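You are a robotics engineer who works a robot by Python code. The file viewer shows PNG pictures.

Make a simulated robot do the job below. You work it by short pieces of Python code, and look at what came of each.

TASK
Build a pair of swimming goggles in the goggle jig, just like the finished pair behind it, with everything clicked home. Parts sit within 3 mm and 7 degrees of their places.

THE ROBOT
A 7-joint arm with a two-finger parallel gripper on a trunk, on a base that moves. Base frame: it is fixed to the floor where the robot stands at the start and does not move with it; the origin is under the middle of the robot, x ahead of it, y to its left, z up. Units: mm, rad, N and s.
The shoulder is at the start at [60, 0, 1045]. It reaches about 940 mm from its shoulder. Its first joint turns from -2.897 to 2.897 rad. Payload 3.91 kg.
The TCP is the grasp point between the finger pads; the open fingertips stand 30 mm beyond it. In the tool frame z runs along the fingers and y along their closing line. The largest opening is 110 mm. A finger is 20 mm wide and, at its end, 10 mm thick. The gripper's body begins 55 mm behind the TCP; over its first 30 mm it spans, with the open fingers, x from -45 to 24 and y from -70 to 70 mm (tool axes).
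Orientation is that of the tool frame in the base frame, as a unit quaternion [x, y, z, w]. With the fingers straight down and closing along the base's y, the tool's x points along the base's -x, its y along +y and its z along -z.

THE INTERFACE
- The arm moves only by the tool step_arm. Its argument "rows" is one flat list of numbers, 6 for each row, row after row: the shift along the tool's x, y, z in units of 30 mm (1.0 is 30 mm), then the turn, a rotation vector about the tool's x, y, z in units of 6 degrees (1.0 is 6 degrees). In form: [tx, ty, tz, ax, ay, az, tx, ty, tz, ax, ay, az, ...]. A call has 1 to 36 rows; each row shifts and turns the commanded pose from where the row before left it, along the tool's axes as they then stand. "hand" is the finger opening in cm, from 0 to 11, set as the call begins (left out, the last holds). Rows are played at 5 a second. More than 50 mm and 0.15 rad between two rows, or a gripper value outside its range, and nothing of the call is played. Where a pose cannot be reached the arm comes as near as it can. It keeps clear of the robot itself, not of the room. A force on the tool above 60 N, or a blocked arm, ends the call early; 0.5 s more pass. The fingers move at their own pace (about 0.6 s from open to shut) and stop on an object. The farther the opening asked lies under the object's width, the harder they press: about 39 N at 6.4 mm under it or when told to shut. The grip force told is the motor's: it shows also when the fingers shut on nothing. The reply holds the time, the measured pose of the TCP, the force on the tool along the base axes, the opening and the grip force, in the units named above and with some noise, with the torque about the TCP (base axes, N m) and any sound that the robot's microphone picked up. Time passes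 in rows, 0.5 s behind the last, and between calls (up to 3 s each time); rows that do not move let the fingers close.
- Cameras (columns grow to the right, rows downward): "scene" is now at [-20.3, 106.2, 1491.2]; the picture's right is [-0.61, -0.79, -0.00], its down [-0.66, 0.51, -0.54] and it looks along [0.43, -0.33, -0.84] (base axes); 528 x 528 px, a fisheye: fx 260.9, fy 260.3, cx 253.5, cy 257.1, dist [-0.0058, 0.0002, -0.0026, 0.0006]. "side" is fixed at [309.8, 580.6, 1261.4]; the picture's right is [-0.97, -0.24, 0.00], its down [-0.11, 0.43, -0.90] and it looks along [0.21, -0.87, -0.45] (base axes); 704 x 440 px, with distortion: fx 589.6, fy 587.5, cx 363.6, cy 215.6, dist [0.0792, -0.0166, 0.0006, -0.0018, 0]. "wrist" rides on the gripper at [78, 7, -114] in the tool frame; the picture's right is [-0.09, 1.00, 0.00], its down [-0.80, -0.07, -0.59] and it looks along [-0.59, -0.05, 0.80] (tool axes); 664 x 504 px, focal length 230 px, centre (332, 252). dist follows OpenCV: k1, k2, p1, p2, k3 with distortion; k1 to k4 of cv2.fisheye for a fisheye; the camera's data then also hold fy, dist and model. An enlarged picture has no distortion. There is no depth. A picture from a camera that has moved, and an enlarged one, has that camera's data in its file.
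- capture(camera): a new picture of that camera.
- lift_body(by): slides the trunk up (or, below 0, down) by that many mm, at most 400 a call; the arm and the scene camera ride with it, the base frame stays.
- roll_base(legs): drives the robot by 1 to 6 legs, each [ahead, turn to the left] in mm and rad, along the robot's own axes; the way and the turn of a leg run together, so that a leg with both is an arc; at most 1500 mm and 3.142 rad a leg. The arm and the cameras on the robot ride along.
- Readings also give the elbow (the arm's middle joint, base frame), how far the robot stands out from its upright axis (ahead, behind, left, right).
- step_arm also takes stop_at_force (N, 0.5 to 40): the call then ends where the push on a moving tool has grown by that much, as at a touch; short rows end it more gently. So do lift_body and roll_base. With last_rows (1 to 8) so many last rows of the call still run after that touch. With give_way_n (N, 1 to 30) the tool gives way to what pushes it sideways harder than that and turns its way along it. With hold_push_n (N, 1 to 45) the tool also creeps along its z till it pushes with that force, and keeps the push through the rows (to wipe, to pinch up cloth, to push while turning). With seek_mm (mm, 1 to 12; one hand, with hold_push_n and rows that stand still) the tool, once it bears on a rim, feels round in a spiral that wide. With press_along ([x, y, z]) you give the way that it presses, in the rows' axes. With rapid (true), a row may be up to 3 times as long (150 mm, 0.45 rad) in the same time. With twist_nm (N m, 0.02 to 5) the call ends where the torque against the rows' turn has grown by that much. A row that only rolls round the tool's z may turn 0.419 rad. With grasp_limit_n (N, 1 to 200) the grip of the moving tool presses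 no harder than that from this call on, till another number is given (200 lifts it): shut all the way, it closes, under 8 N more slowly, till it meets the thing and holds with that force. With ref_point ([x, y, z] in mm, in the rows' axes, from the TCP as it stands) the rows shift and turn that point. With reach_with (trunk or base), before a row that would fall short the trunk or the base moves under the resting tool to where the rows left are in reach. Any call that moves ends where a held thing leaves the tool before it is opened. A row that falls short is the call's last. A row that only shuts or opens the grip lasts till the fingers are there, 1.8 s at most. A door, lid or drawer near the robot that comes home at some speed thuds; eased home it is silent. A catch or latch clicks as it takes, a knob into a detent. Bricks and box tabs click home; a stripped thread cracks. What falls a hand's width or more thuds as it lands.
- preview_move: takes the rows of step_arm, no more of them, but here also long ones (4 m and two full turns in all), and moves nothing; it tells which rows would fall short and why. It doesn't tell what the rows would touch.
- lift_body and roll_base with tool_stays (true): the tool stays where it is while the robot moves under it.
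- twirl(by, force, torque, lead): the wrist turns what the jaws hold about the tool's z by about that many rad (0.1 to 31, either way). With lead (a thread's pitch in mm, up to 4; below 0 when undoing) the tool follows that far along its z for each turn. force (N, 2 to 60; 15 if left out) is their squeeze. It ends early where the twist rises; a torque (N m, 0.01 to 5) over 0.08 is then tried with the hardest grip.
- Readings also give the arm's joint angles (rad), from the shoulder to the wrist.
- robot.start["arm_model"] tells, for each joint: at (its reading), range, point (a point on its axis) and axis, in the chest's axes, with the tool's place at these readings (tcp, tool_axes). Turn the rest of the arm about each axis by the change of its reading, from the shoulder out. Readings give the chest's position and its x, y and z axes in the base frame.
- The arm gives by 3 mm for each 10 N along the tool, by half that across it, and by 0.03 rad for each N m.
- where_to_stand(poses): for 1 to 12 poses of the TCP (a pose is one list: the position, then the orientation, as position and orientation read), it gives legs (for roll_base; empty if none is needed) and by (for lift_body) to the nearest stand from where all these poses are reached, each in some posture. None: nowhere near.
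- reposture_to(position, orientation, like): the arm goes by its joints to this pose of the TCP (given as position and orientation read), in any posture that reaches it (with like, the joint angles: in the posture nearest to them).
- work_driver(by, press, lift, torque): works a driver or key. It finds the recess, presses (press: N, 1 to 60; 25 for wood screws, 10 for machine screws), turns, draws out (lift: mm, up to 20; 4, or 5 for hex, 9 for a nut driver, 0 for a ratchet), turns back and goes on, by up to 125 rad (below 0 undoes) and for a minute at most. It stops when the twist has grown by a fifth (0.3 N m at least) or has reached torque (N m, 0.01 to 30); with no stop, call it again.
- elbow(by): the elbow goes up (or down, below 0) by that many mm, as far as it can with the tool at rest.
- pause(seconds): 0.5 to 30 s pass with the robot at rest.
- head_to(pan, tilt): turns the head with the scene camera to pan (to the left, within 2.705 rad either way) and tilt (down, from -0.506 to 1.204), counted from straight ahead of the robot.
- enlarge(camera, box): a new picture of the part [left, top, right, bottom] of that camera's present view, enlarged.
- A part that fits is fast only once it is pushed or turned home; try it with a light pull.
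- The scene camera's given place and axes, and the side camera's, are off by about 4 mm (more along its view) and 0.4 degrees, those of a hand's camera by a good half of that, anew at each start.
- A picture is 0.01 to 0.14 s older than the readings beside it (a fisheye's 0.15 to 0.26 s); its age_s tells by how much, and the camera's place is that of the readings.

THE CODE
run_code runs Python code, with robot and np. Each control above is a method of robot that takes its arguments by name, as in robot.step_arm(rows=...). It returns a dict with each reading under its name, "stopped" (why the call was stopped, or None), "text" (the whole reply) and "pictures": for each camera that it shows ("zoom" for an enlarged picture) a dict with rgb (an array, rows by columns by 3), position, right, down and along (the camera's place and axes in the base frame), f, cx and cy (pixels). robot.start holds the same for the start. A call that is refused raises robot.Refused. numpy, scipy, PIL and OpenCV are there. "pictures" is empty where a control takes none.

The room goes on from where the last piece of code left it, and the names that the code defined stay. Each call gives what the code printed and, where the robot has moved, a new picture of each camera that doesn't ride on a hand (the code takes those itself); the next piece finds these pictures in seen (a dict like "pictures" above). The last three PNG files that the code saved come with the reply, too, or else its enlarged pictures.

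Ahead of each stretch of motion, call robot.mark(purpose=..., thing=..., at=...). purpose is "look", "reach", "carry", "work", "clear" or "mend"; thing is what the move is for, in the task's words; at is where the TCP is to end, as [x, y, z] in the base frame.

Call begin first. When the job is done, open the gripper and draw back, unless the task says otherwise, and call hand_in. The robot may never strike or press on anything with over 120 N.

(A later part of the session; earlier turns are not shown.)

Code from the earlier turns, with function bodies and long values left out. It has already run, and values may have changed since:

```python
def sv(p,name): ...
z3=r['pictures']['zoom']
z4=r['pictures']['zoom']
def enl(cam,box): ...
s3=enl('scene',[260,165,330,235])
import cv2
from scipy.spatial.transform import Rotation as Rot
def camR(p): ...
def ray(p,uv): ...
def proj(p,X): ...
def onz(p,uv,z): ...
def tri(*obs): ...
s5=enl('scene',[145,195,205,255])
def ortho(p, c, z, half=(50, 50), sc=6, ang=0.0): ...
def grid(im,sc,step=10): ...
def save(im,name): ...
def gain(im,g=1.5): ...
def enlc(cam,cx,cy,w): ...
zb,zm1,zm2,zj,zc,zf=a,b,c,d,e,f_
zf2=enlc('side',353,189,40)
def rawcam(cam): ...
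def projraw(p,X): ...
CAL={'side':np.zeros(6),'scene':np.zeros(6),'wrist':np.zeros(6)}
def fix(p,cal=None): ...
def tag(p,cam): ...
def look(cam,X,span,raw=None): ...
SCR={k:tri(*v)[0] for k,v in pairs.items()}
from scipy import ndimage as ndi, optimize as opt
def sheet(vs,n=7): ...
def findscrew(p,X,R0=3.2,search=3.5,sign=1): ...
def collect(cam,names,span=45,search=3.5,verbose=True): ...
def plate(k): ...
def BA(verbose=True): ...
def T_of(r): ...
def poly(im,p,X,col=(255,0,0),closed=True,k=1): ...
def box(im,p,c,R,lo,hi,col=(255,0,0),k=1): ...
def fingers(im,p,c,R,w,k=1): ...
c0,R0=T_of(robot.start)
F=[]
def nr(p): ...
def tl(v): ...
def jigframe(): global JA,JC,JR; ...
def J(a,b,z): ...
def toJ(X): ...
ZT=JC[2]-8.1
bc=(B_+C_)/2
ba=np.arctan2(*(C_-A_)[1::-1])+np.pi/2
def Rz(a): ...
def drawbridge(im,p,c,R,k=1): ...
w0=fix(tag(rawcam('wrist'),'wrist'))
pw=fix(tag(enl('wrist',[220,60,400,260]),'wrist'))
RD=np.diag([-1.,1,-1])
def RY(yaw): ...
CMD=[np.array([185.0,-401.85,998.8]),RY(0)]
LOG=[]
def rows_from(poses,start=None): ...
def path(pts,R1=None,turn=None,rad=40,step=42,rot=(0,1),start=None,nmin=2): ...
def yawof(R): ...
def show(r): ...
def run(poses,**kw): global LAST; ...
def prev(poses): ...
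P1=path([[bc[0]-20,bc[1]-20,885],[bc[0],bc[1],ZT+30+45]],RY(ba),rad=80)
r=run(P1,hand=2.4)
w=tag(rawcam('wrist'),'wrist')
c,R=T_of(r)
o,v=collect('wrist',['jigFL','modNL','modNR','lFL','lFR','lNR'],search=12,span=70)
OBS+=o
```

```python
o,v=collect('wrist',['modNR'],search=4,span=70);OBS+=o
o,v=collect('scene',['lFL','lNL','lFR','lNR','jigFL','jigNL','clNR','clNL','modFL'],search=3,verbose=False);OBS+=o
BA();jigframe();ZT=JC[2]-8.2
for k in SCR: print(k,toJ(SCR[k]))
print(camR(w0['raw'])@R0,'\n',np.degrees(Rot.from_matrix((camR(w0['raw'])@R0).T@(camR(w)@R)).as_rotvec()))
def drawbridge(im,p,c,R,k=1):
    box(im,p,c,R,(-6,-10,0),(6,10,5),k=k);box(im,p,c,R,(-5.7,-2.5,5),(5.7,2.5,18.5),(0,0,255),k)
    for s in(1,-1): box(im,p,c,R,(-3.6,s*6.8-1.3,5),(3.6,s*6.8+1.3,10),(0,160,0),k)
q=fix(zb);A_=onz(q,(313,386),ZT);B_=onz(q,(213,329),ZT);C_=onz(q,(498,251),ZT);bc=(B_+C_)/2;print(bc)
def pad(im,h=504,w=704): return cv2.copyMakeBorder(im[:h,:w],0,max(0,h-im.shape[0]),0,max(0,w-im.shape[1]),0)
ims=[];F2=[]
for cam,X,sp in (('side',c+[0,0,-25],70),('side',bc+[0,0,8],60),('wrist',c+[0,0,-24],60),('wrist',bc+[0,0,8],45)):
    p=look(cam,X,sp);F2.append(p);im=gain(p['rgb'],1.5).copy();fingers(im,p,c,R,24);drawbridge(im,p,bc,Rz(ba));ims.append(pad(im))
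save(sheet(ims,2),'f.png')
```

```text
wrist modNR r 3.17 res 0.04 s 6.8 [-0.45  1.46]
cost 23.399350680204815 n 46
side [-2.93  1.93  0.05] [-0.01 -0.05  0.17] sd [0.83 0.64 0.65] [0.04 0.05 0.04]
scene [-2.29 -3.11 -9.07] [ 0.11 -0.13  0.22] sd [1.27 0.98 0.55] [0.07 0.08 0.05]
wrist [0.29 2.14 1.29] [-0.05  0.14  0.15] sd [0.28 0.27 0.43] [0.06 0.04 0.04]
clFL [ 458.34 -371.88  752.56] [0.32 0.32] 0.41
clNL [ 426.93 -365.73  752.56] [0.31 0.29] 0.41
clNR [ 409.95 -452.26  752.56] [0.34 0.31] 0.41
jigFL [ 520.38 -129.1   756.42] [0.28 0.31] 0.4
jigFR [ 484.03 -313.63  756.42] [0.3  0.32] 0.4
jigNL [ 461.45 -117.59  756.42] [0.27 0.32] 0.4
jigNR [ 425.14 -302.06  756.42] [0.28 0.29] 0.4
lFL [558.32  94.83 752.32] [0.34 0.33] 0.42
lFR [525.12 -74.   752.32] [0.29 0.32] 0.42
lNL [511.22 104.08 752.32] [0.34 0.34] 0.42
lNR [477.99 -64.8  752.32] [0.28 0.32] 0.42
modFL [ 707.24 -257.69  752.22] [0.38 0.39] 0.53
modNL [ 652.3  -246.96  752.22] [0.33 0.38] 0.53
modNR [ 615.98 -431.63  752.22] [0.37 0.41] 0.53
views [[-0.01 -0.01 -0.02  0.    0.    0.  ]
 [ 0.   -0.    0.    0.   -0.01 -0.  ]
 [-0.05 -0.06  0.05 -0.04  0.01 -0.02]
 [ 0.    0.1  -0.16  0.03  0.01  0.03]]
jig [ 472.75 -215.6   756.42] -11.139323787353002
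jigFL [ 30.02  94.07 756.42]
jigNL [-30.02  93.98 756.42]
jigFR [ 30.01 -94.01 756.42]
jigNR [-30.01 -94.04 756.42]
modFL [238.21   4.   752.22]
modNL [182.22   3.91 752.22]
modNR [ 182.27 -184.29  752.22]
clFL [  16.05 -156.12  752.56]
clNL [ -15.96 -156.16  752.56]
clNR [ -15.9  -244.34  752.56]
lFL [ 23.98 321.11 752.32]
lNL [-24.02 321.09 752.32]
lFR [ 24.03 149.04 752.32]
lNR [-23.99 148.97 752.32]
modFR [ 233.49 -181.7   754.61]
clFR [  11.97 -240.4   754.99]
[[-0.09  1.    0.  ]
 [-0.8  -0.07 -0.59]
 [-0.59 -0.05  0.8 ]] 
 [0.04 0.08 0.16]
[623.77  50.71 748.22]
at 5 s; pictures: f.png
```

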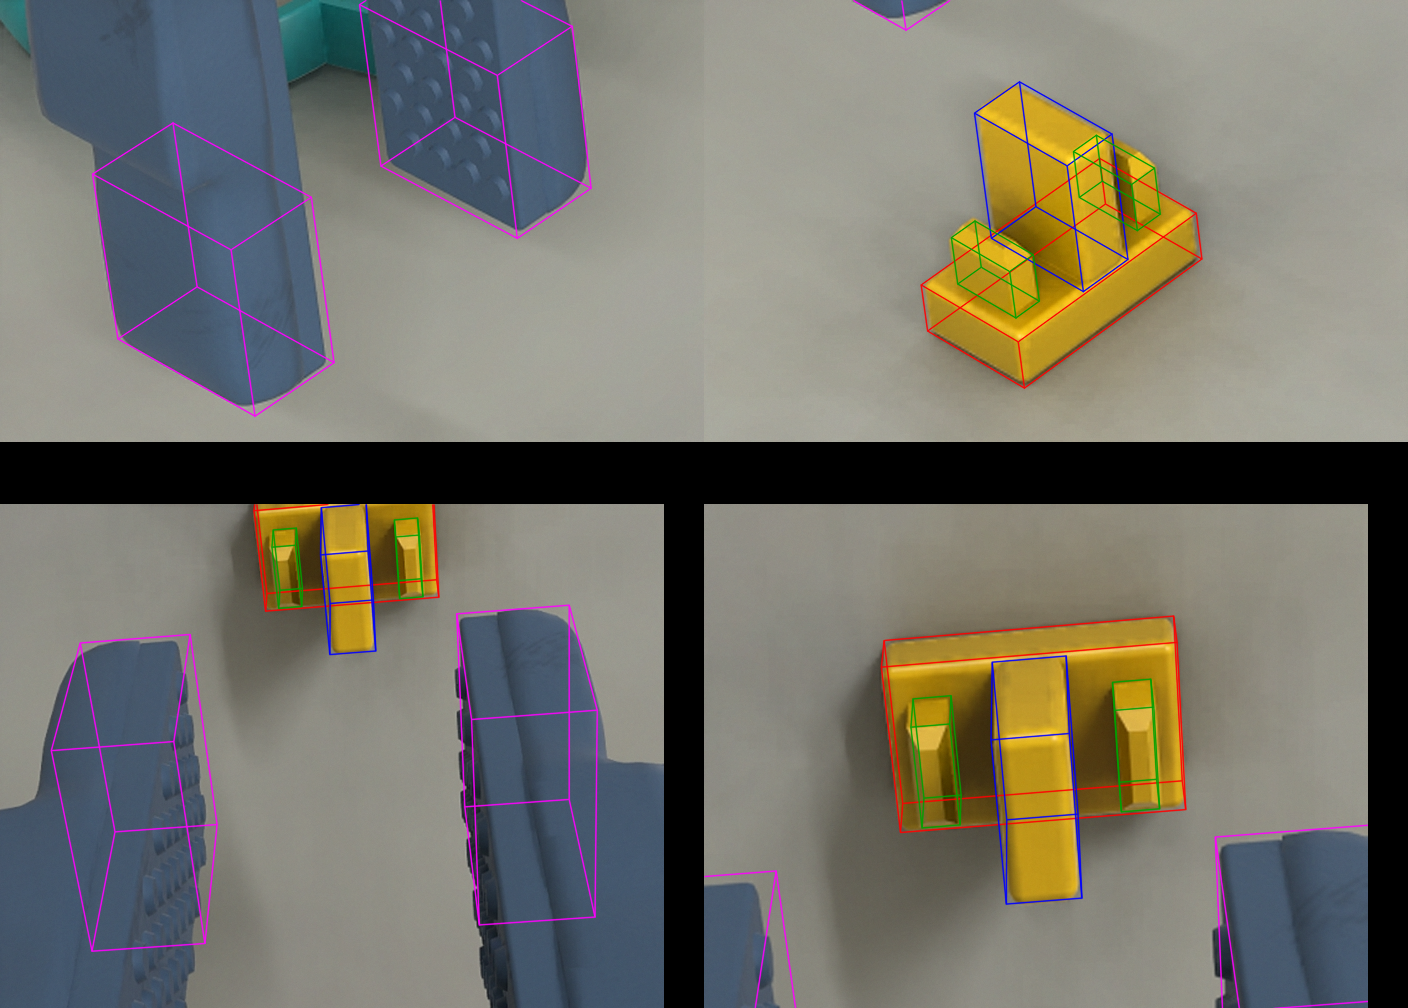

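```python
TOBS=[(tl((9.8,55.7,30)),nr(F[2]),(296,49),.4),(tl((-9.8,55.7,30)),nr(F[2]),(262,311),.4),(tl((9.8,-55.7,30)),nr(F[3]),(350,45),.4),(tl((-9.8,-55.7,30)),nr(F[3]),(431,293),.4),
(tl((-10,65,30)),nr(F[0]),(232,331),.6),(tl((10,65,30)),nr(F[0]),(449,347),.6),(tl((-10,-55.7,30)),nr(F[1]),(240,310),.6)]
BA();jigframe();ZT=JC[2]-8.2
q=fix(zb);B_=onz(q,(213,329),ZT);C_=onz(q,(498,251),ZT);bc=(B_+C_)/2;print(bc)
print('handle top',tri((fix(F2[1]),(1043.5-704,124)),(fix(F2[3]),(1037.5-704,818-504))))
HE=[]
def addHE(r,w):
    c,R=T_of(r);Rc=camR(w['raw']);HE.append((Rc@(c-w['raw']['position']),Rc@R))
addHE(robot.start,w0);addHE(r,w)
def tcp(add=True):
    w=tag(rawcam('wrist'),'wrist')
    if add and getattr(tcp,'last',None)!=LAST['time']: addHE(LAST,w);tcp.last=LAST['time']
    Rc=camR(w['raw']);t=np.mean([h[0] for h in HE],0);Rm=Rot.from_matrix(np.array([h[1] for h in HE])).mean().as_matrix()
    return w['raw']['position']+Rc.T@t,Rc.T@Rm
tcp.last=r['time']
c,R=tcp();print(c,c-CMD[0])
def tip(c,R): return c+R[:,2]*30
e=tip(c,R)-tip(*CMD);print(e)
r=run(path([[bc[0]-e[0]*.5,bc[1]-e[1]*.5,ZT+42.2]],step=12))
c,R=tcp();print(tip(c,R),tip(c,R)-tip(*CMD),[h[0] for h in HE])
def views(X,sp,draw,cams=('side','wrist'),name='f.png',g=1.5):
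    ims=[];ps=[]
    for i,cam in enumerate(cams):
        p=look(cam,X,sp[i] if hasattr(sp,'__len__') else sp)
        ps.append(p)
        if p is None: continue
        im=gain(p['rgb'],g).copy();draw(im,p);ims.append(pad(im))
    if name: save(sheet(ims,2),name)
    return ps
ps=views(bc+[0,0,10],50,lambda im,p:(fingers(im,p,c,R,24),drawbridge(im,p,bc,Rz(ba))))
```

```text
cost 17.72207832407608 n 46
side [-2.71  1.96 -0.1 ] [-0.03 -0.04  0.16] sd [0.81 0.63 0.62] [0.04 0.05 0.04]
scene [-2.5  -3.03 -9.43] [ 0.1  -0.14  0.22] sd [1.26 0.97 0.53] [0.07 0.08 0.05]
wrist [0.37 2.16 0.89] [-0.04  0.14  0.16] sd [0.24 0.24 0.39] [0.06 0.04 0.04]
clFL [ 458.34 -371.79  752.88] [0.31 0.29] 0.39
clNL [ 426.93 -365.63  752.88] [0.3  0.26] 0.39
clNR [ 409.97 -452.19  752.88] [0.34 0.28] 0.39
jigFL [ 520.32 -128.96  756.74] [0.26 0.28] 0.38
jigFR [ 484.02 -313.52  756.74] [0.29 0.29] 0.38
jigNL [ 461.4  -117.44  756.74] [0.25 0.28] 0.38
jigNR [ 425.13 -301.95  756.74] [0.27 0.26] 0.38
lFL [558.21  94.98 752.65] [0.31 0.29] 0.4
lFR [525.05 -73.85 752.65] [0.27 0.29] 0.4
lNL [511.11 104.24 752.65] [0.31 0.3 ] 0.4
lNR [477.92 -64.64 752.65] [0.26 0.29] 0.4
modFL [ 707.19 -257.54  752.59] [0.37 0.36] 0.5
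modNL [ 652.25 -246.8   752.59] [0.32 0.35] 0.5
modNR [ 615.98 -431.51  752.59] [0.37 0.39] 0.5
views [[-0.01 -0.01 -0.02  0.    0.    0.  ]
 [ 0.   -0.    0.    0.   -0.01 -0.  ]
 [-0.04 -0.06  0.06 -0.03  0.01 -0.02]
 [ 0.    0.09 -0.14  0.03  0.01  0.03]]
jig [ 472.72 -215.47  756.74] -11.12428323381234
[623.66  50.84 748.54]
handle top (array([623.55,  50.95, 767.06]), [0.02, 0.02])
[623.17  49.01 824.78] [ 0.6   0.7  -0.72]
[ 0.45  0.74 -0.72]
t 6.0 stop None pos [622.8  49.8 790.8] J [ 96.08 289.24 760.8 ] yaw -22.37 err [-0.64 -0.67  0.06] [ 0.16  0.2  -0.18] F [0.1, 0.2, -0.1] T [0.0, 0.01, -0.02] w 24.1 0.1 q [-2.635, -1.18, -2.185, 1.581, -1.107, 1.005, 1.201]
    {"joints allow a turn about the tool's z of": [1.92, -4.189]}
[623.06  50.14 760.96] [-0.38 -0.33  0.22] [array([  0.38,  -3.64, 138.45]), array([  0.55,  -4.24, 136.96]), array([ -0.23,  -4.3 , 137.73])]
at 6 s; pictures: scene, side, f.png
```

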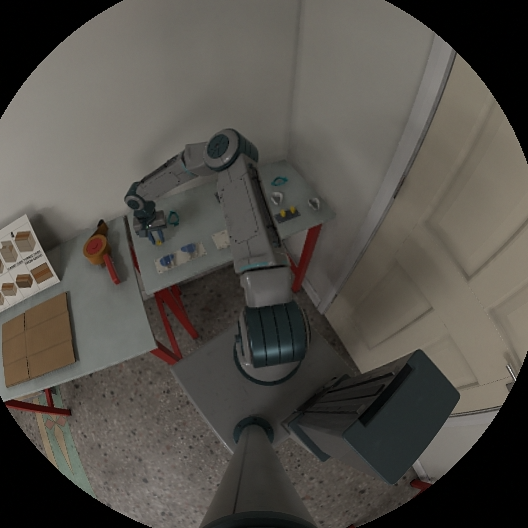

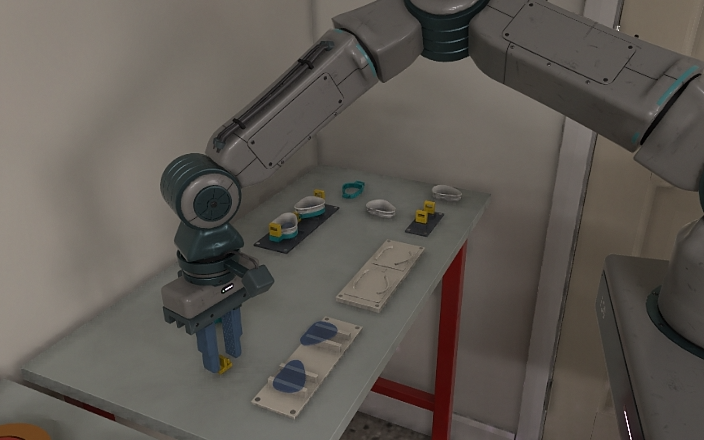

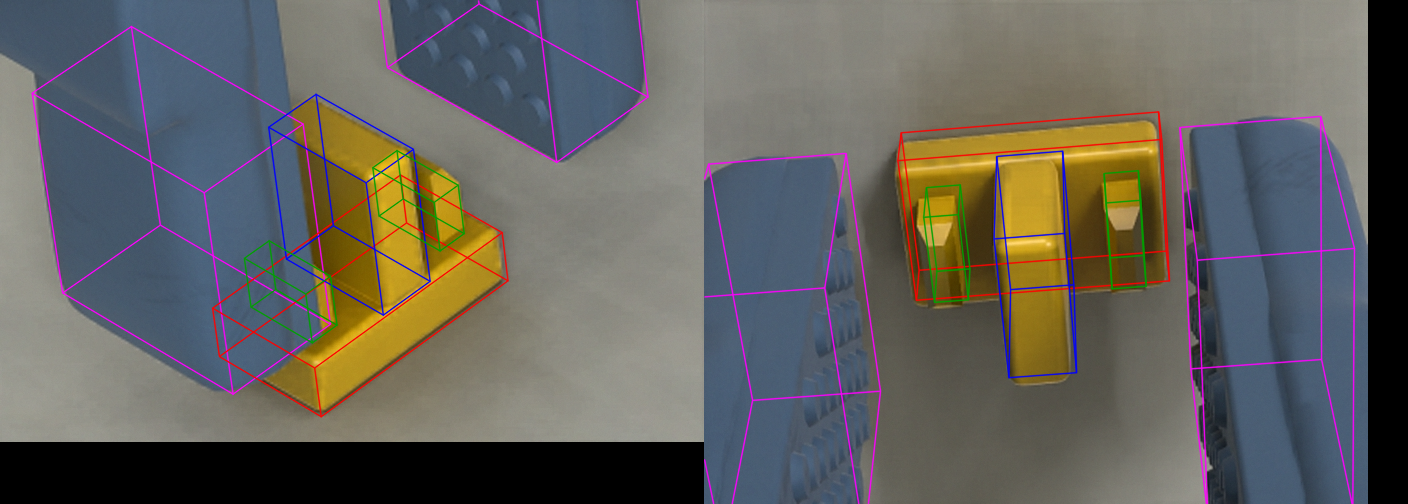

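```python
def grip(w,n=1,**kw):
    return run([(CMD[0].copy(),CMD[1].copy())]*n,hand=w,**kw)
def mark(p,t,at): robot.mark(purpose=p,thing=t,at=[float(x) for x in at])
r=grip(0)
if 2<r['width']<6.5:
    tg=J(6.4,0,JC[2]+42)
    mark('carry','nose bridge',tg)
    r=run(path([CMD[0]+[0,0,50],tg+[0,0,45],tg+[0,0,9]],RY(JA),rad=35,rot=(.15,.85)))
    w=tag(rawcam('wrist'),'wrist');save(w['rgb'],'w.png')
    o,v=collect('wrist',[k for k in SCR if k not in('modFR','clFR')],search=4)
    save(sheet(v,7),'scr.png')
```

```text
t 6.6 stop None pos [623.   48.9 791.8] J [ 96.45 288.4  761.8 ] yaw -22.37 err [-0.44 -1.57  1.06] [ 0.16  0.2  -0.18] F [0.0, -0.4, -0.2] T [0.0, -0.02, 0.01] w 3.4 39.2 q [-2.635, -1.18, -2.185, 1.581, -1.107, 1.007, 1.199]
    {'mean force': [-0.04, 0.03, 0.18], "joints allow a turn about the tool's z of": [1.92, -4.189]}
t 9.6 stop None pos [ 479.9 -216.2  807.5] J [  7.19   0.67 777.5 ] yaw -11.25 err [ 0.9   0.5  -0.24] [-0.11  0.01 -0.13] F [0.4, 0.0, -0.1] T [0.0, -0.01, -0.02] w 3.3 38.8 q [-1.927, -1.049, -2.138, 1.95, -1.194, 0.906, 0.644]
    {"joints allow a turn about the tool's z of": [2.618, -3.665]}
wrist jigFL r 3.28 res 0.05 s 4.9 [-0.18  0.08]
wrist jigNL r 3.24 res 0.04 s 5.6 [-0.18  0.23]
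wrist jigFR r 3.28 res 0.06 s 5.1 [-0.33 -0.15]
wrist jigNR r 3.26 res 0.05 s 5.2 [-0.47 -0.04]
wrist clFL r 3.20 res 0.03 s 6.5 [-0.45 -0.29]
wrist clNL r 3.20 res 0.03 s 5.7 [-0.56 -0.19]
wrist clNR r 3.20 res 0.03 s 6.8 [-0.8  -0.44]
wrist lFR r 3.30 res 0.05 s 4.1 [-0.12  0.14]
wrist lNR r 3.28 res 0.05 s 4.4 [-0.16  0.22]
at 10 s; pictures: scene, side, w.png, scr.png
```

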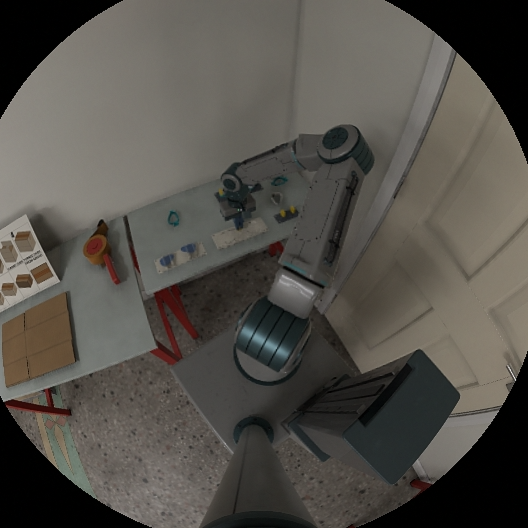

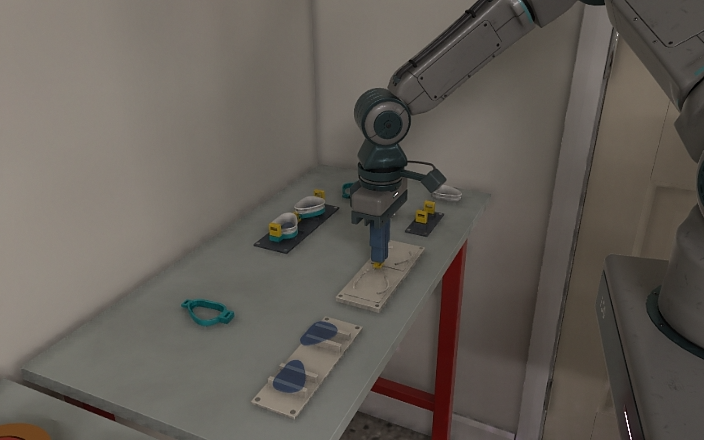

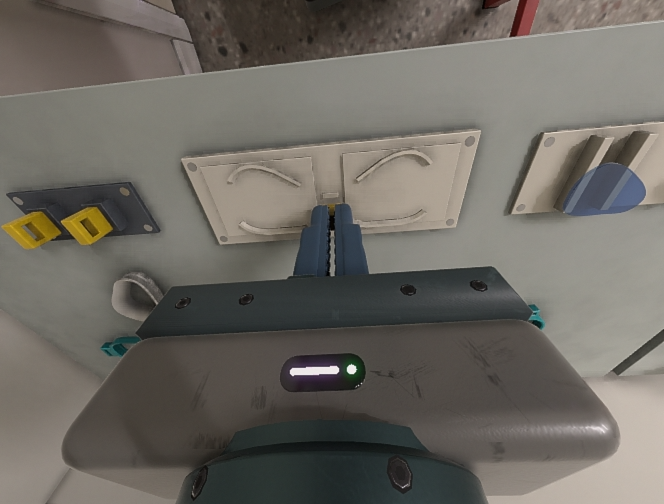

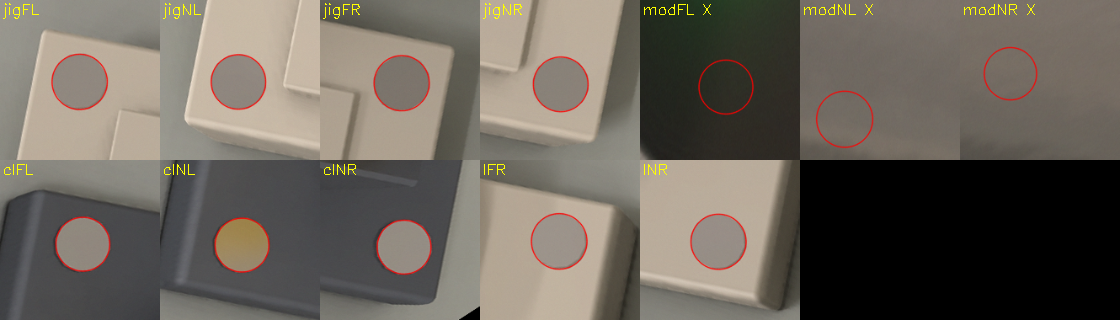

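```python
OBS+=o;VS=(0.3,0.001);BA();jigframe();ZT=JC[2]-8.2
VIEW={}
def fix(p,cal=None):
    d=(cal or CAL)[p['cam']]
    if cal is None: d=d+VIEW.get(tuple(p['raw']['position']),0)
    R=camR(p['raw']) 
    q=dict(p);q['position']=np.array(p['raw']['position'])+R.T@d[:3]
    q['right'],q['down'],q['along']=Rot.from_rotvec(d[3:]).as_matrix()@R
    return q
GOOD=[k for k in SCR if k not in('modFR','clFR')]
def pnp(o=None,cam='wrist'):
    if o is None: o,v=collect(cam,GOOD,search=3,verbose=False)
    if not o: print('no screws');return o
    def f(d):
        r=[]
        for k,p,uv in o:
            a,b=ray(fix(p,{cam:CAL[cam]+d}),uv);r.append(np.cross(SCR[k]-a,b)/.06)
        return np.r_[np.concatenate(r),d[:3]/.5,d[3:]/.0015]
    s=opt.least_squares(f,np.zeros(6),x_scale='jac',loss='soft_l1');VIEW[tuple(o[0][1]['raw']['position'])]=s.x
    print('pnp',len(o),s.x[:3],np.degrees(s.x[3:]),'cost %.1f'%s.cost);return o
pnp(o)
c,R=tcp();print(toJ(tip(c,R)),[h[0] for h in HE])
PJW=[look('wrist',J(0,s*45,JC[2]),120) for s in(1,-1)]
bh=tip(c,R)+R@[-0.4,0,12.0]
def dj(im,p):
    for a0,a1 in((-4,0),(13,17)): box(im,p,JC,JR,(a0,-6,-.2),(a1,6,1.8),(0,255,255))
ps=views(bh,50,lambda im,p:(fingers(im,p,c,R,4.5),drawbridge(im,p,bh,R@RD),dj(im,p)))
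save(np.hstack([grid(gain(ortho(PJW[i],J(0,s*50,0),JC[2]+2,(50,38),7,JA),1.3),7) for i,s in enumerate((1,-1))]),'jig.png')
print(toJ(bh))
```

```text
cost 17.22571493440189 n 55
side [-2.79  1.77 -0.14] [-0.02 -0.05  0.14] sd [0.82 0.53 0.7 ] [0.03 0.05 0.04]
scene [-2.16 -2.88 -9.32] [ 0.09 -0.12  0.2 ] sd [1.17 0.88 0.63] [0.07 0.08 0.06]
wrist [0.23 2.14 1.18] [-0.03  0.09  0.15] sd [0.24 0.24 0.37] [0.05 0.04 0.05]
clFL [ 458.24 -371.76  752.97] [0.29 0.33] 0.38
clNL [ 426.8  -365.57  752.97] [0.28 0.32] 0.38
clNR [ 409.79 -452.04  752.97] [0.31 0.35] 0.38
jigFL [ 520.28 -129.04  756.81] [0.3 0.3] 0.38
jigFR [ 483.94 -313.56  756.81] [0.29 0.31] 0.38
jigNL [ 461.38 -117.49  756.81] [0.29 0.3 ] 0.38
jigNR [ 425.03 -301.95  756.81] [0.27 0.3 ] 0.38
lFL [558.25  94.9  752.74] [0.4  0.35] 0.38
lFR [525.03 -73.91 752.74] [0.32 0.31] 0.38
lNL [511.15 104.17 752.74] [0.39 0.35] 0.38
lNR [477.9  -64.69 752.74] [0.31 0.31] 0.38
modFL [ 707.11 -257.62  752.7 ] [0.41 0.41] 0.46
modNL [ 652.17 -246.88  752.7 ] [0.36 0.39] 0.46
modNR [ 615.83 -431.49  752.7 ] [0.38 0.44] 0.46
views [[-0.04 -0.03 -0.06  0.    0.    0.01]
 [ 0.   -0.01  0.01  0.   -0.01  0.  ]
 [-0.08 -0.12  0.22 -0.04  0.02 -0.03]
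 [-0.14  0.14  0.08  0.01 -0.03  0.03]
 [ 0.03  0.19 -0.52  0.04  0.05  0.02]]
jig [ 472.66 -215.51  756.81] -11.143404561351742
pnp 9 [-0.15  0.15  0.09] [ 0.   -0.04  0.03] cost 0.7
[  6.88   1.   777.21] [array([  0.38,  -3.64, 138.45]), array([  0.55,  -4.24, 136.96]), array([ -0.23,  -4.3 , 137.73]), array([ -0.15,  -3.42, 137.7 ])]
[  7.27   0.99 765.21]
at 10 s; pictures: f.png, jig.png
```

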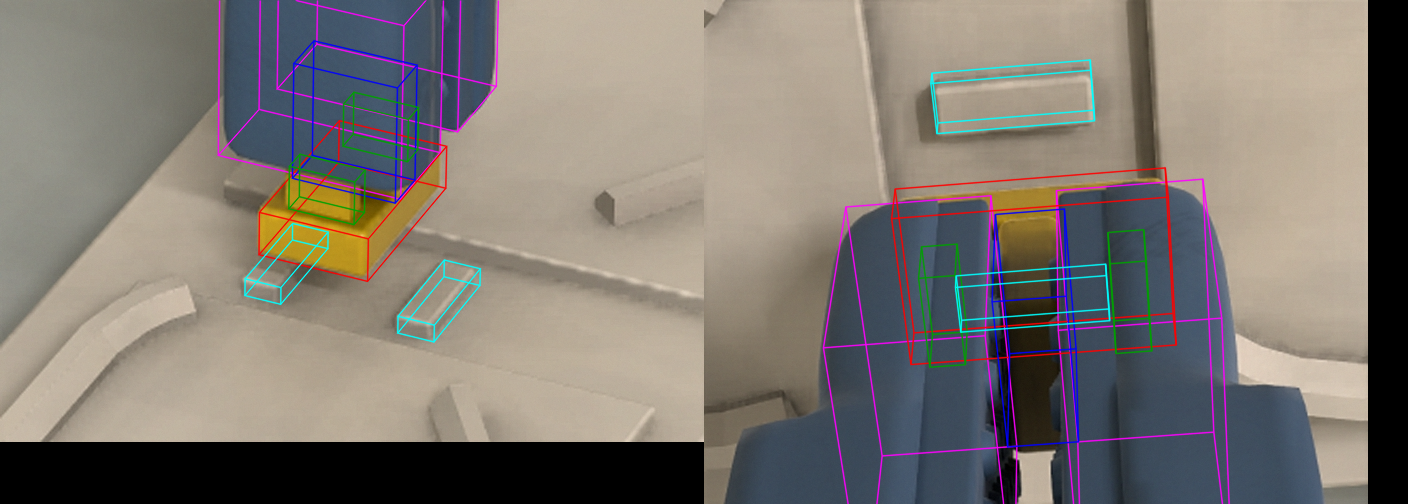

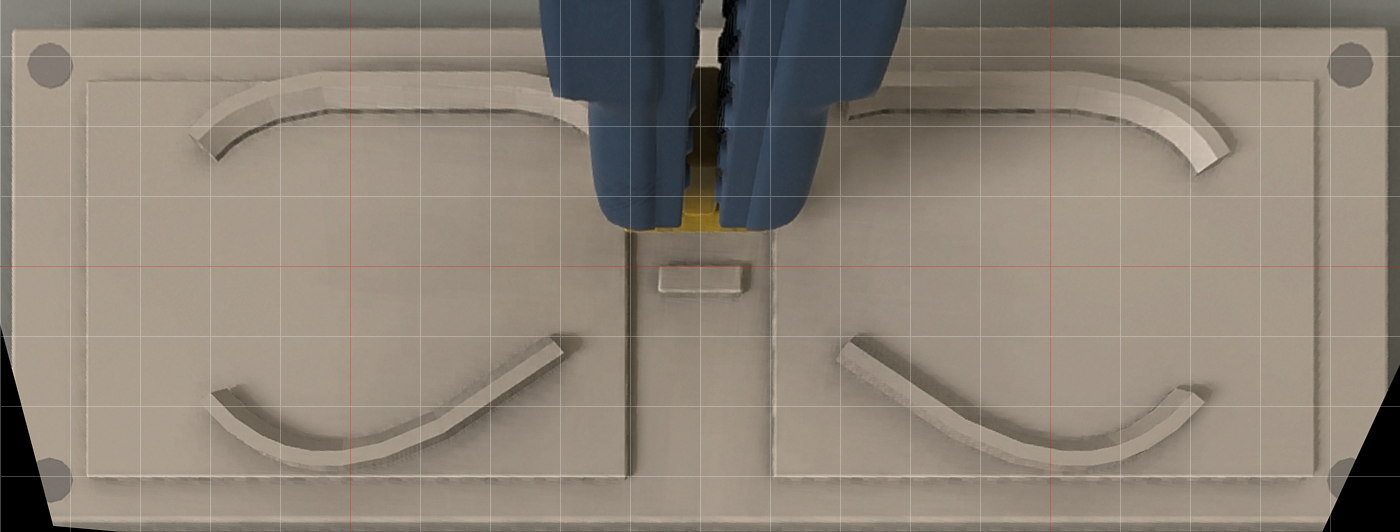

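```python
def nudge(da=0,db=0,dz=0,dyaw=0,n=3,**kw):
    c1=CMD[0]+JR@np.array([da,db,dz],float)
    return run(path([c1],Rz(np.radians(dyaw))@CMD[1],step=20,nmin=n),**kw)
bt=R.T@(J(7.45,.85,765.7)-c)
r=nudge(-.85,-.85,-6)
def tcp(add=True,dopnp=True):
    w=tag(rawcam('wrist'),'wrist')
    if add and getattr(tcp,'last',None)!=LAST['time']: addHE(LAST,w);tcp.last=LAST['time']
    if dopnp and tuple(w['raw']['position']) not in VIEW: pnp()
    w=fix(w,{'wrist':VIEW.get(tuple(w['raw']['position']),np.zeros(6))})
    Rc=camR(w);t=np.mean([h[0] for h in HE],0);Rm=Rot.from_matrix(np.array([h[1] for h in HE])).mean().as_matrix()
    return w['position']+Rc.T@t,Rc.T@Rm
c,R=tcp();bh=c+R@bt;print(toJ(bh))
ps=views(bh,40,lambda im,p:(drawbridge(im,p,bh,R@RD),dj(im,p)))
```

```text
t 10.5 stop None pos [ 478.1 -217.4  802.2] J [  5.7  -0.8 772.2] yaw -11.36 err [ 0.1  -0.03  0.46] [-0.1   0.13 -0.24] F [-0.2, -0.2, 0.0] T [-0.02, 0.02, -0.01] w 3.3 38.8 q [-1.93, -1.058, -2.149, 1.948, -1.204, 0.899, 0.649]
    {"joints allow a turn about the tool's z of": [2.618, -3.665]}
pnp 9 [ 1.86 -0.38 -0.21] [ 0.05 -0.11 -0.07] cost 5.0
[  6.79  -0.6  759.78]
at 11 s; pictures: scene, side, f.png
```

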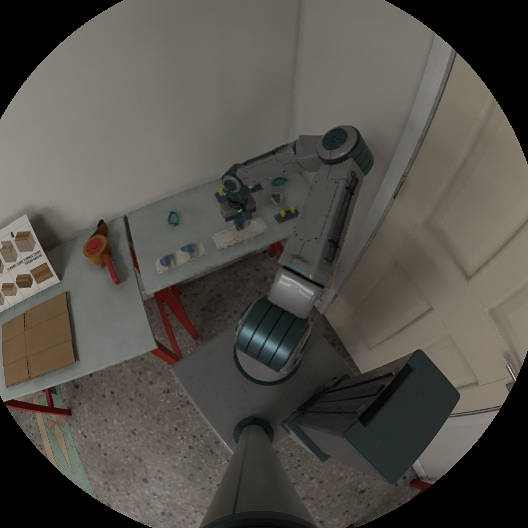

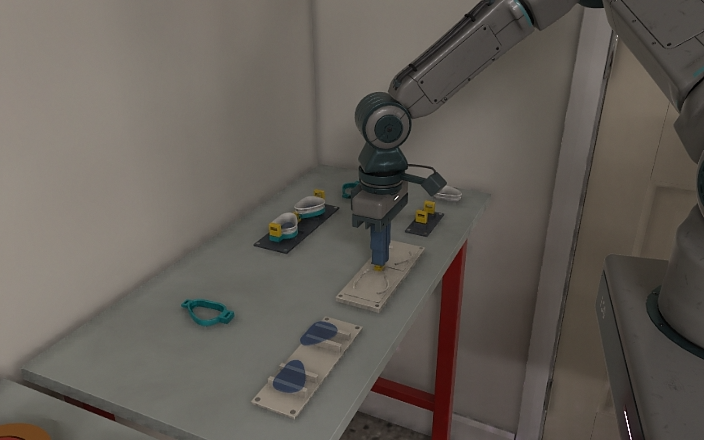

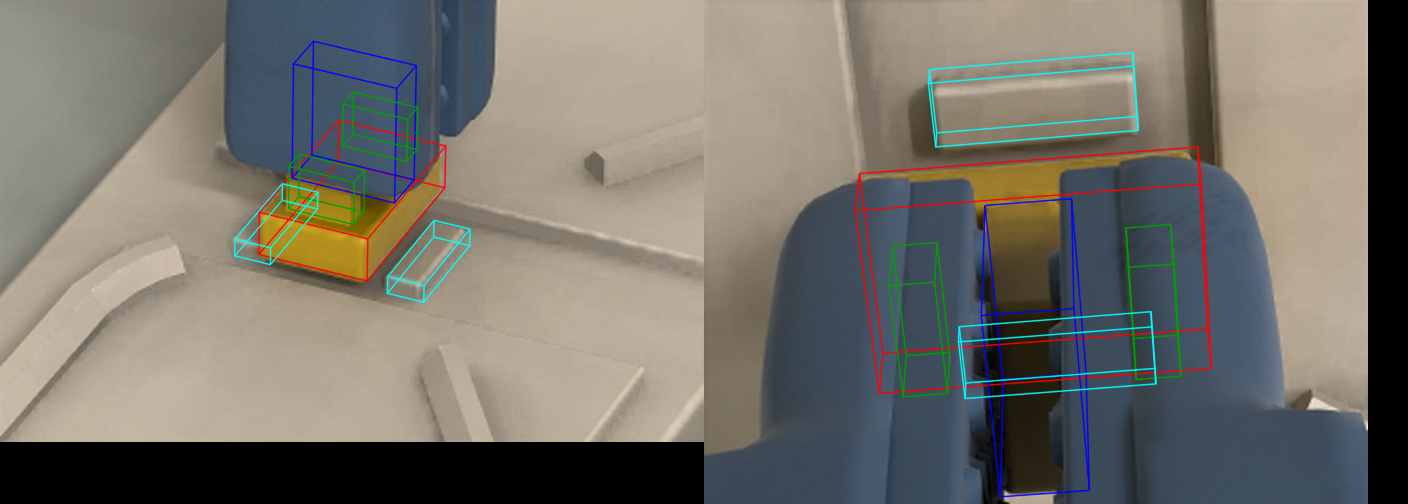

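```python
def seq(ds,**kw):
    c1=CMD[0].copy();P=[]
    for d in ds:
        c1=c1+JR@np.array(d,float);P.append((c1.copy(),CMD[1].copy()))
    return run(P,**kw)
r=seq([(-.2,.75,0),(0,0,-1),(0,0,-1),(0,0,-1),(0,0,-.7)],stop_at_force=4)
c,R=tcp();bh=c+R@bt;print(toJ(bh))
ps=views(bh,40,lambda im,p:(drawbridge(im,p,J(6.6,0,JC[2]-.2),JR),))
```

```text
t 11.9 stop stopped in row 5: the force on the tool changed by as much as was asked; the commanded pose now lies on the row's line, as far along as the tool got pos [ 477.7 -216.3  800. ] J [  5.1   0.2 770. ] yaw -11.36 err [-0.25  0.3   1.96] [-0.11  0.01 -0.24] F [0.0, 0.1, 0.5] T [0.01, 0.02, -0.02] w 3.3 39.2 q [-1.932, -1.059, -2.152, 1.951, -1.21, 0.895, 0.654]
    {"joints allow a turn about the tool's z of": [2.618, -3.665], 'stopped in row 5': "the force on the tool changed by as much as was asked; the commanded pose now lies on the row's line, as far along as the tool got"}
pnp 8 [-0.   -1.98  0.99] [ 0.   -0.04 -0.05] cost 5.3
[  5.93   0.39 757.38]
at 12 s; pictures: scene, side, f.png
```

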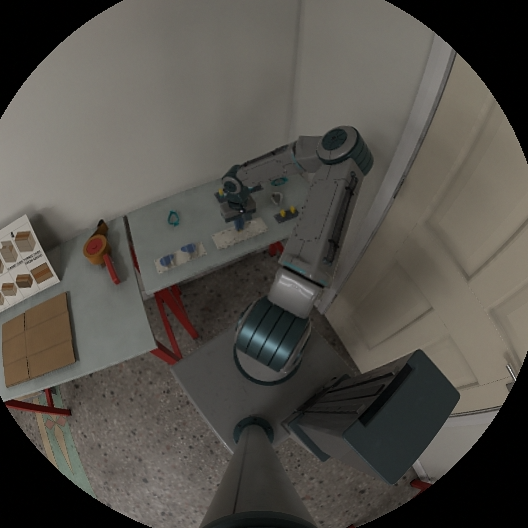

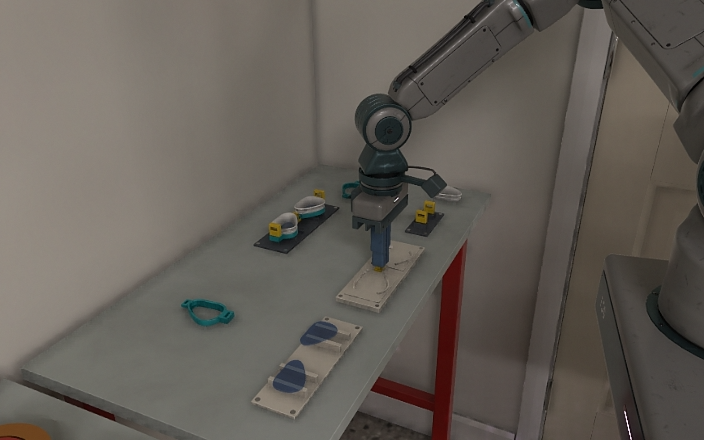

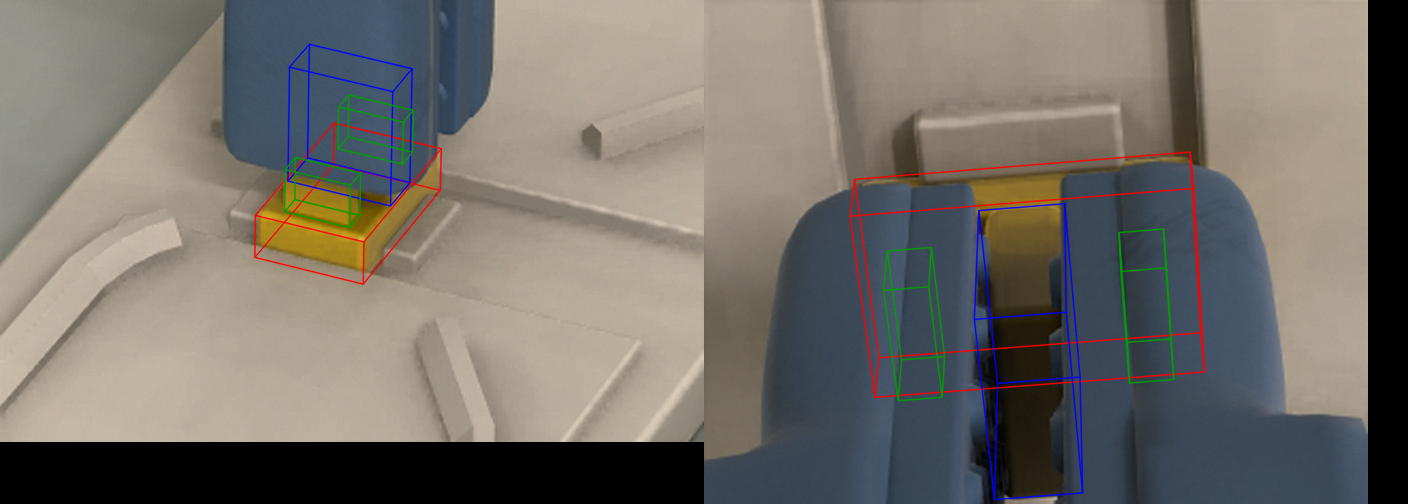

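```python
CMD[0][2]=c[2];print(CMD[0],c)
q=fix(zf)
def height(p,uvb,uvt,z0):
    X=onz(p,uvb,z0);f=lambda h:proj(p,X+[0,0,h[0]])-uvt
    return X,opt.least_squares(f,[5.]).x[0]
print('lug',height(q,(1277-704,1238-884),(1270-704,1181-884),ZT),height(q,(1353-704,1155-884),(1348-704,1101-884),ZT))
print('slot big',tri((fix(z4),(405.5,131)),(fix(s5),(286,262))),'small',tri((fix(z4),(225.5,76)),(fix(s5),(244,163.5))))
print('slot big',tri((fix(z3),(123,104)),(fix(s3),(192,121))),'small',tri((fix(z3),(56,171)),(fix(s3),(92,161))))
f1c=np.array([698,-52,ZT+5]);f2c=np.array([602,-518,ZT+5])
pf1=look('side',f1c,105);pf2=look('side',f2c,80)
save(np.hstack([grid(gain(ortho(pf1,f1c,ZT+10,(35,50),10,JA)),10),grid(gain(ortho(fix(s5),f1c,ZT+10,(35,50),10,JA)),10)]),'f1.png')
save(np.hstack([grid(gain(ortho(fix(zf2),f2c,ZT+10,(35,50),10,JA+np.pi/2)),10),grid(gain(ortho(fix(s3),f2c,ZT+10,(35,50),10,JA+np.pi/2)),10)]),'f2.png')
```

```text
[ 477.95 -216.6   798.89] [ 478.07 -216.    798.89]
lug (array([659.1 , -35.31, 748.61]), np.float64(9.008316401899895)) (array([657.21, -54.25, 748.61]), np.float64(8.617494054815158))
slot big (array([662.51, -44.82, 757.9 ]), [0.07, 0.07]) small (array([734.3 , -59.31, 757.53]), [0.02, 0.02])
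slot big (array([ 597.7 , -555.3 ,  758.04]), [0.07, 0.07]) small (array([ 607.69, -482.33,  757.71]), [0.08, 0.08])
at 12 s; pictures: f1.png, f2.png
```

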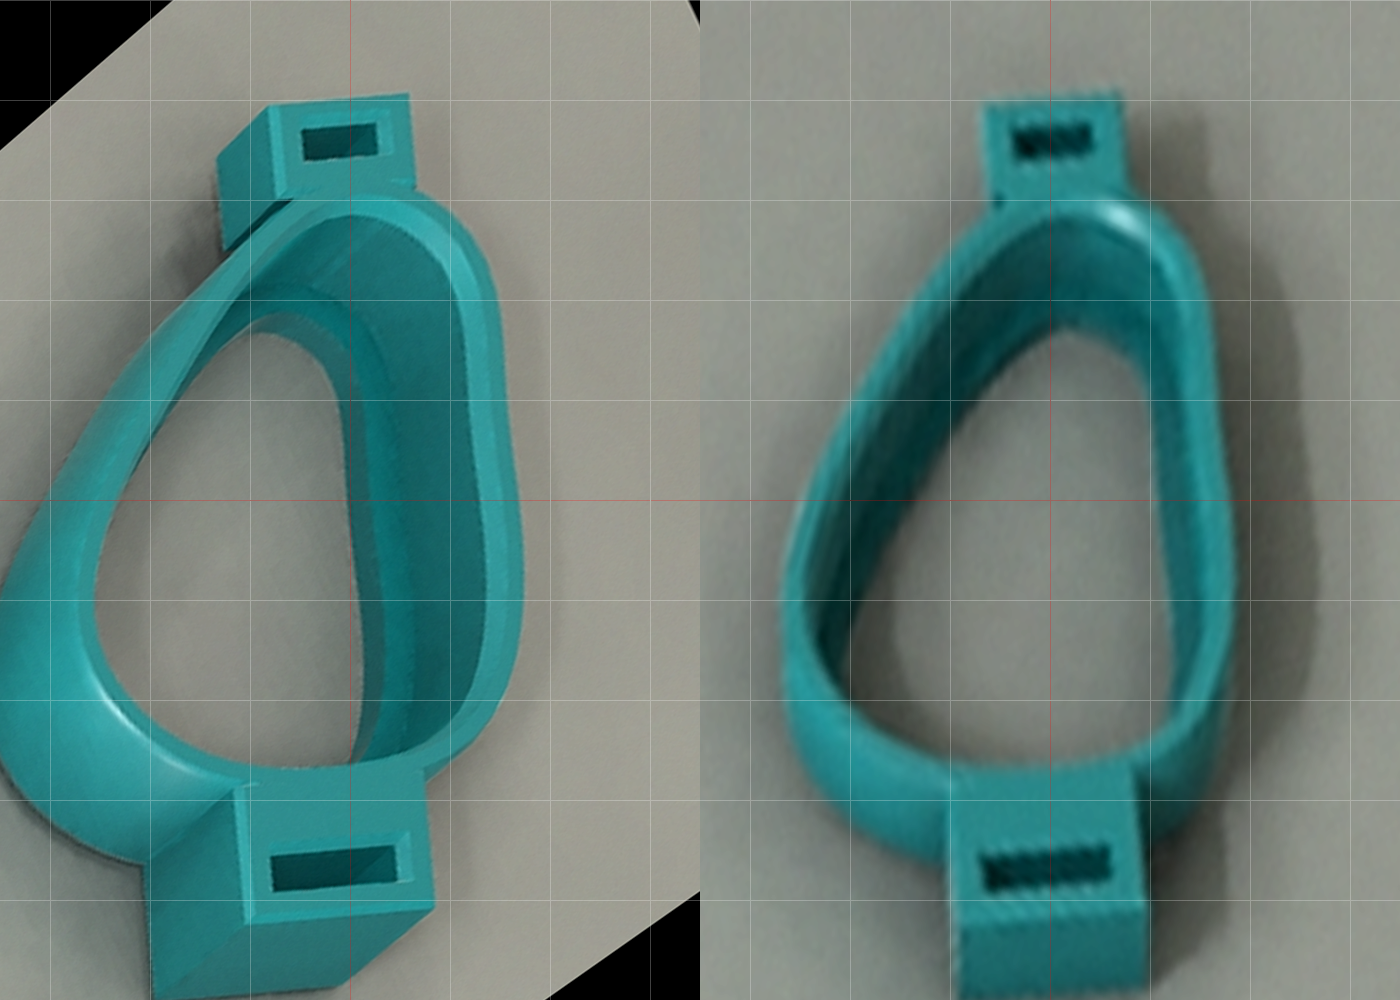

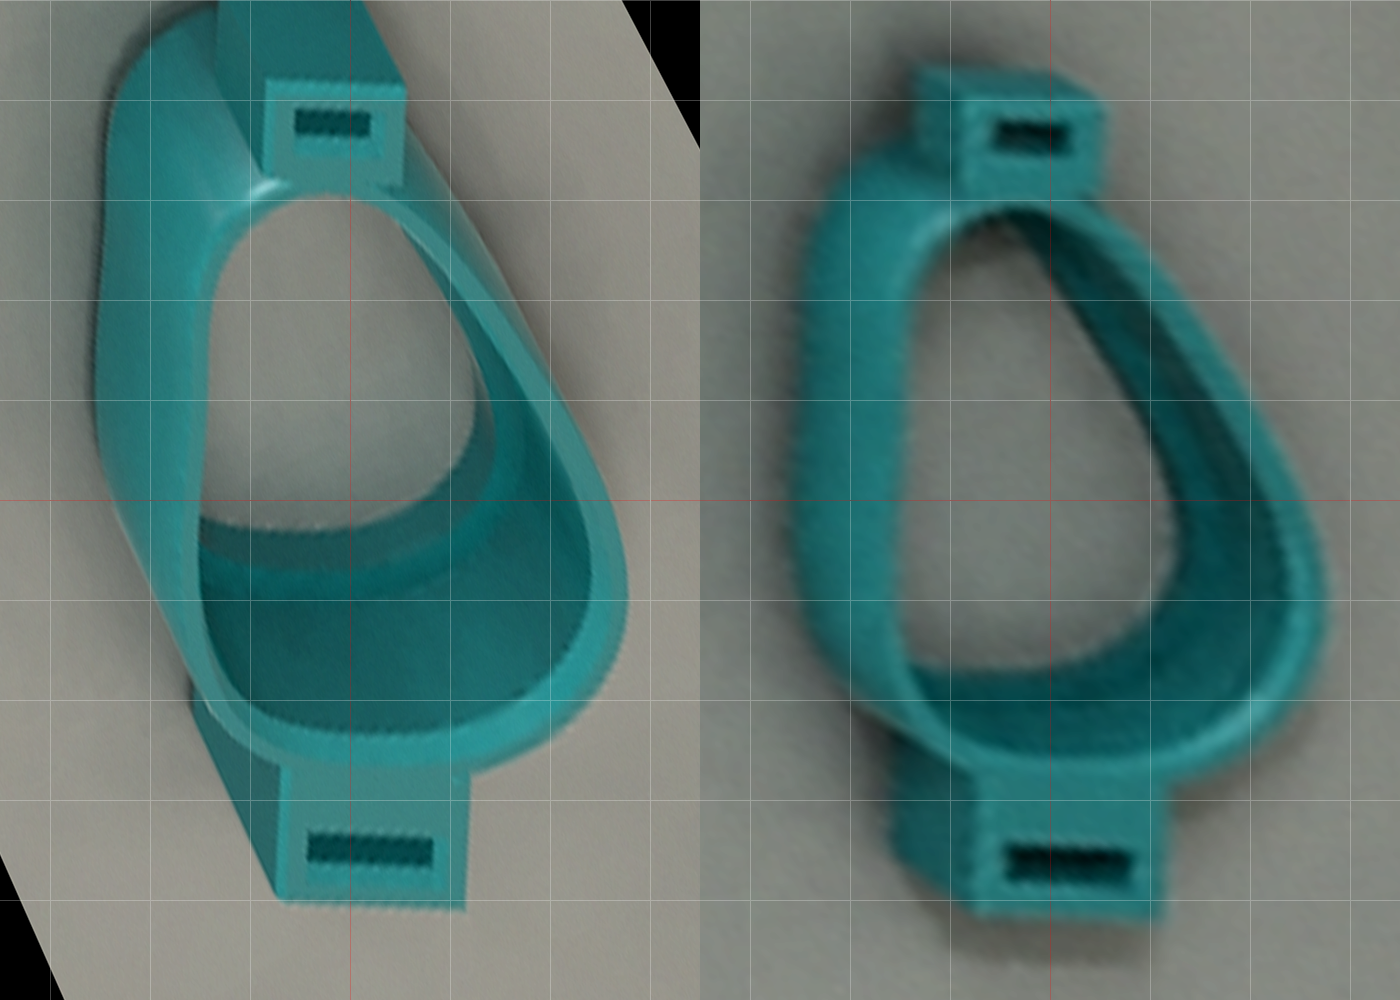

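```python
ZP=JC[2]-.2+2
print('wall',height(fix(zj),(1236-704,625-442),(1232-704,594-442),ZP))
def unortho(px,c,half,sc,ang):
    a=-(px[1]-half[1]*sc)/sc;b=-(px[0]-half[0]*sc)/sc
    return np.asarray(c[:2])+(Rz(ang)@[a,b,0])[:2]
def rez(p,xy,z0,z1): return onz(p,proj(p,np.r_[xy,z0]),z1)
# lug corners from both cameras give the height
for pa,pb in (((409,93),(1122-700,91)),((435,906),(1148-700,905)),((247,922),(957-700,922))):
    X,e=tri((pf1,proj(pf1,np.r_[unortho(pa,f1c,(35,50),10,JA),ZT+10])),(fix(s5),proj(fix(s5),np.r_[unortho(pb,f1c,(35,50),10,JA),ZT+10])));print(X[2]-ZT,e)
HF=9.3
fa1=JA+np.radians(5.05-90)
ss=rez(pf1,unortho((341.5,140),f1c,(35,50),10,JA),ZT+10,ZT+HF)
fo1=ss-Rz(fa1)@[6.6,-7,HF]
cen=fo1+Rz(fa1)@[0,-40,0]
save(grid(gain(ortho(fix(zf),cen,ZT+HF,(47,30),15,fa1)),15,5),'f1.png')
save(grid(gain(ortho(fix(s5),cen,ZT+HF,(47,30),15,fa1)),15,5),'f2.png')
```

```text
wall (array([ 455.73, -232.43,  758.61]), np.float64(4.154721405839496))
8.823646032071338 [0.06, 0.06]
8.819428969175533 [0.05, 0.05]
9.060233104310441 [0.01, 0.01]
at 12 s; pictures: f1.png, f2.png
```

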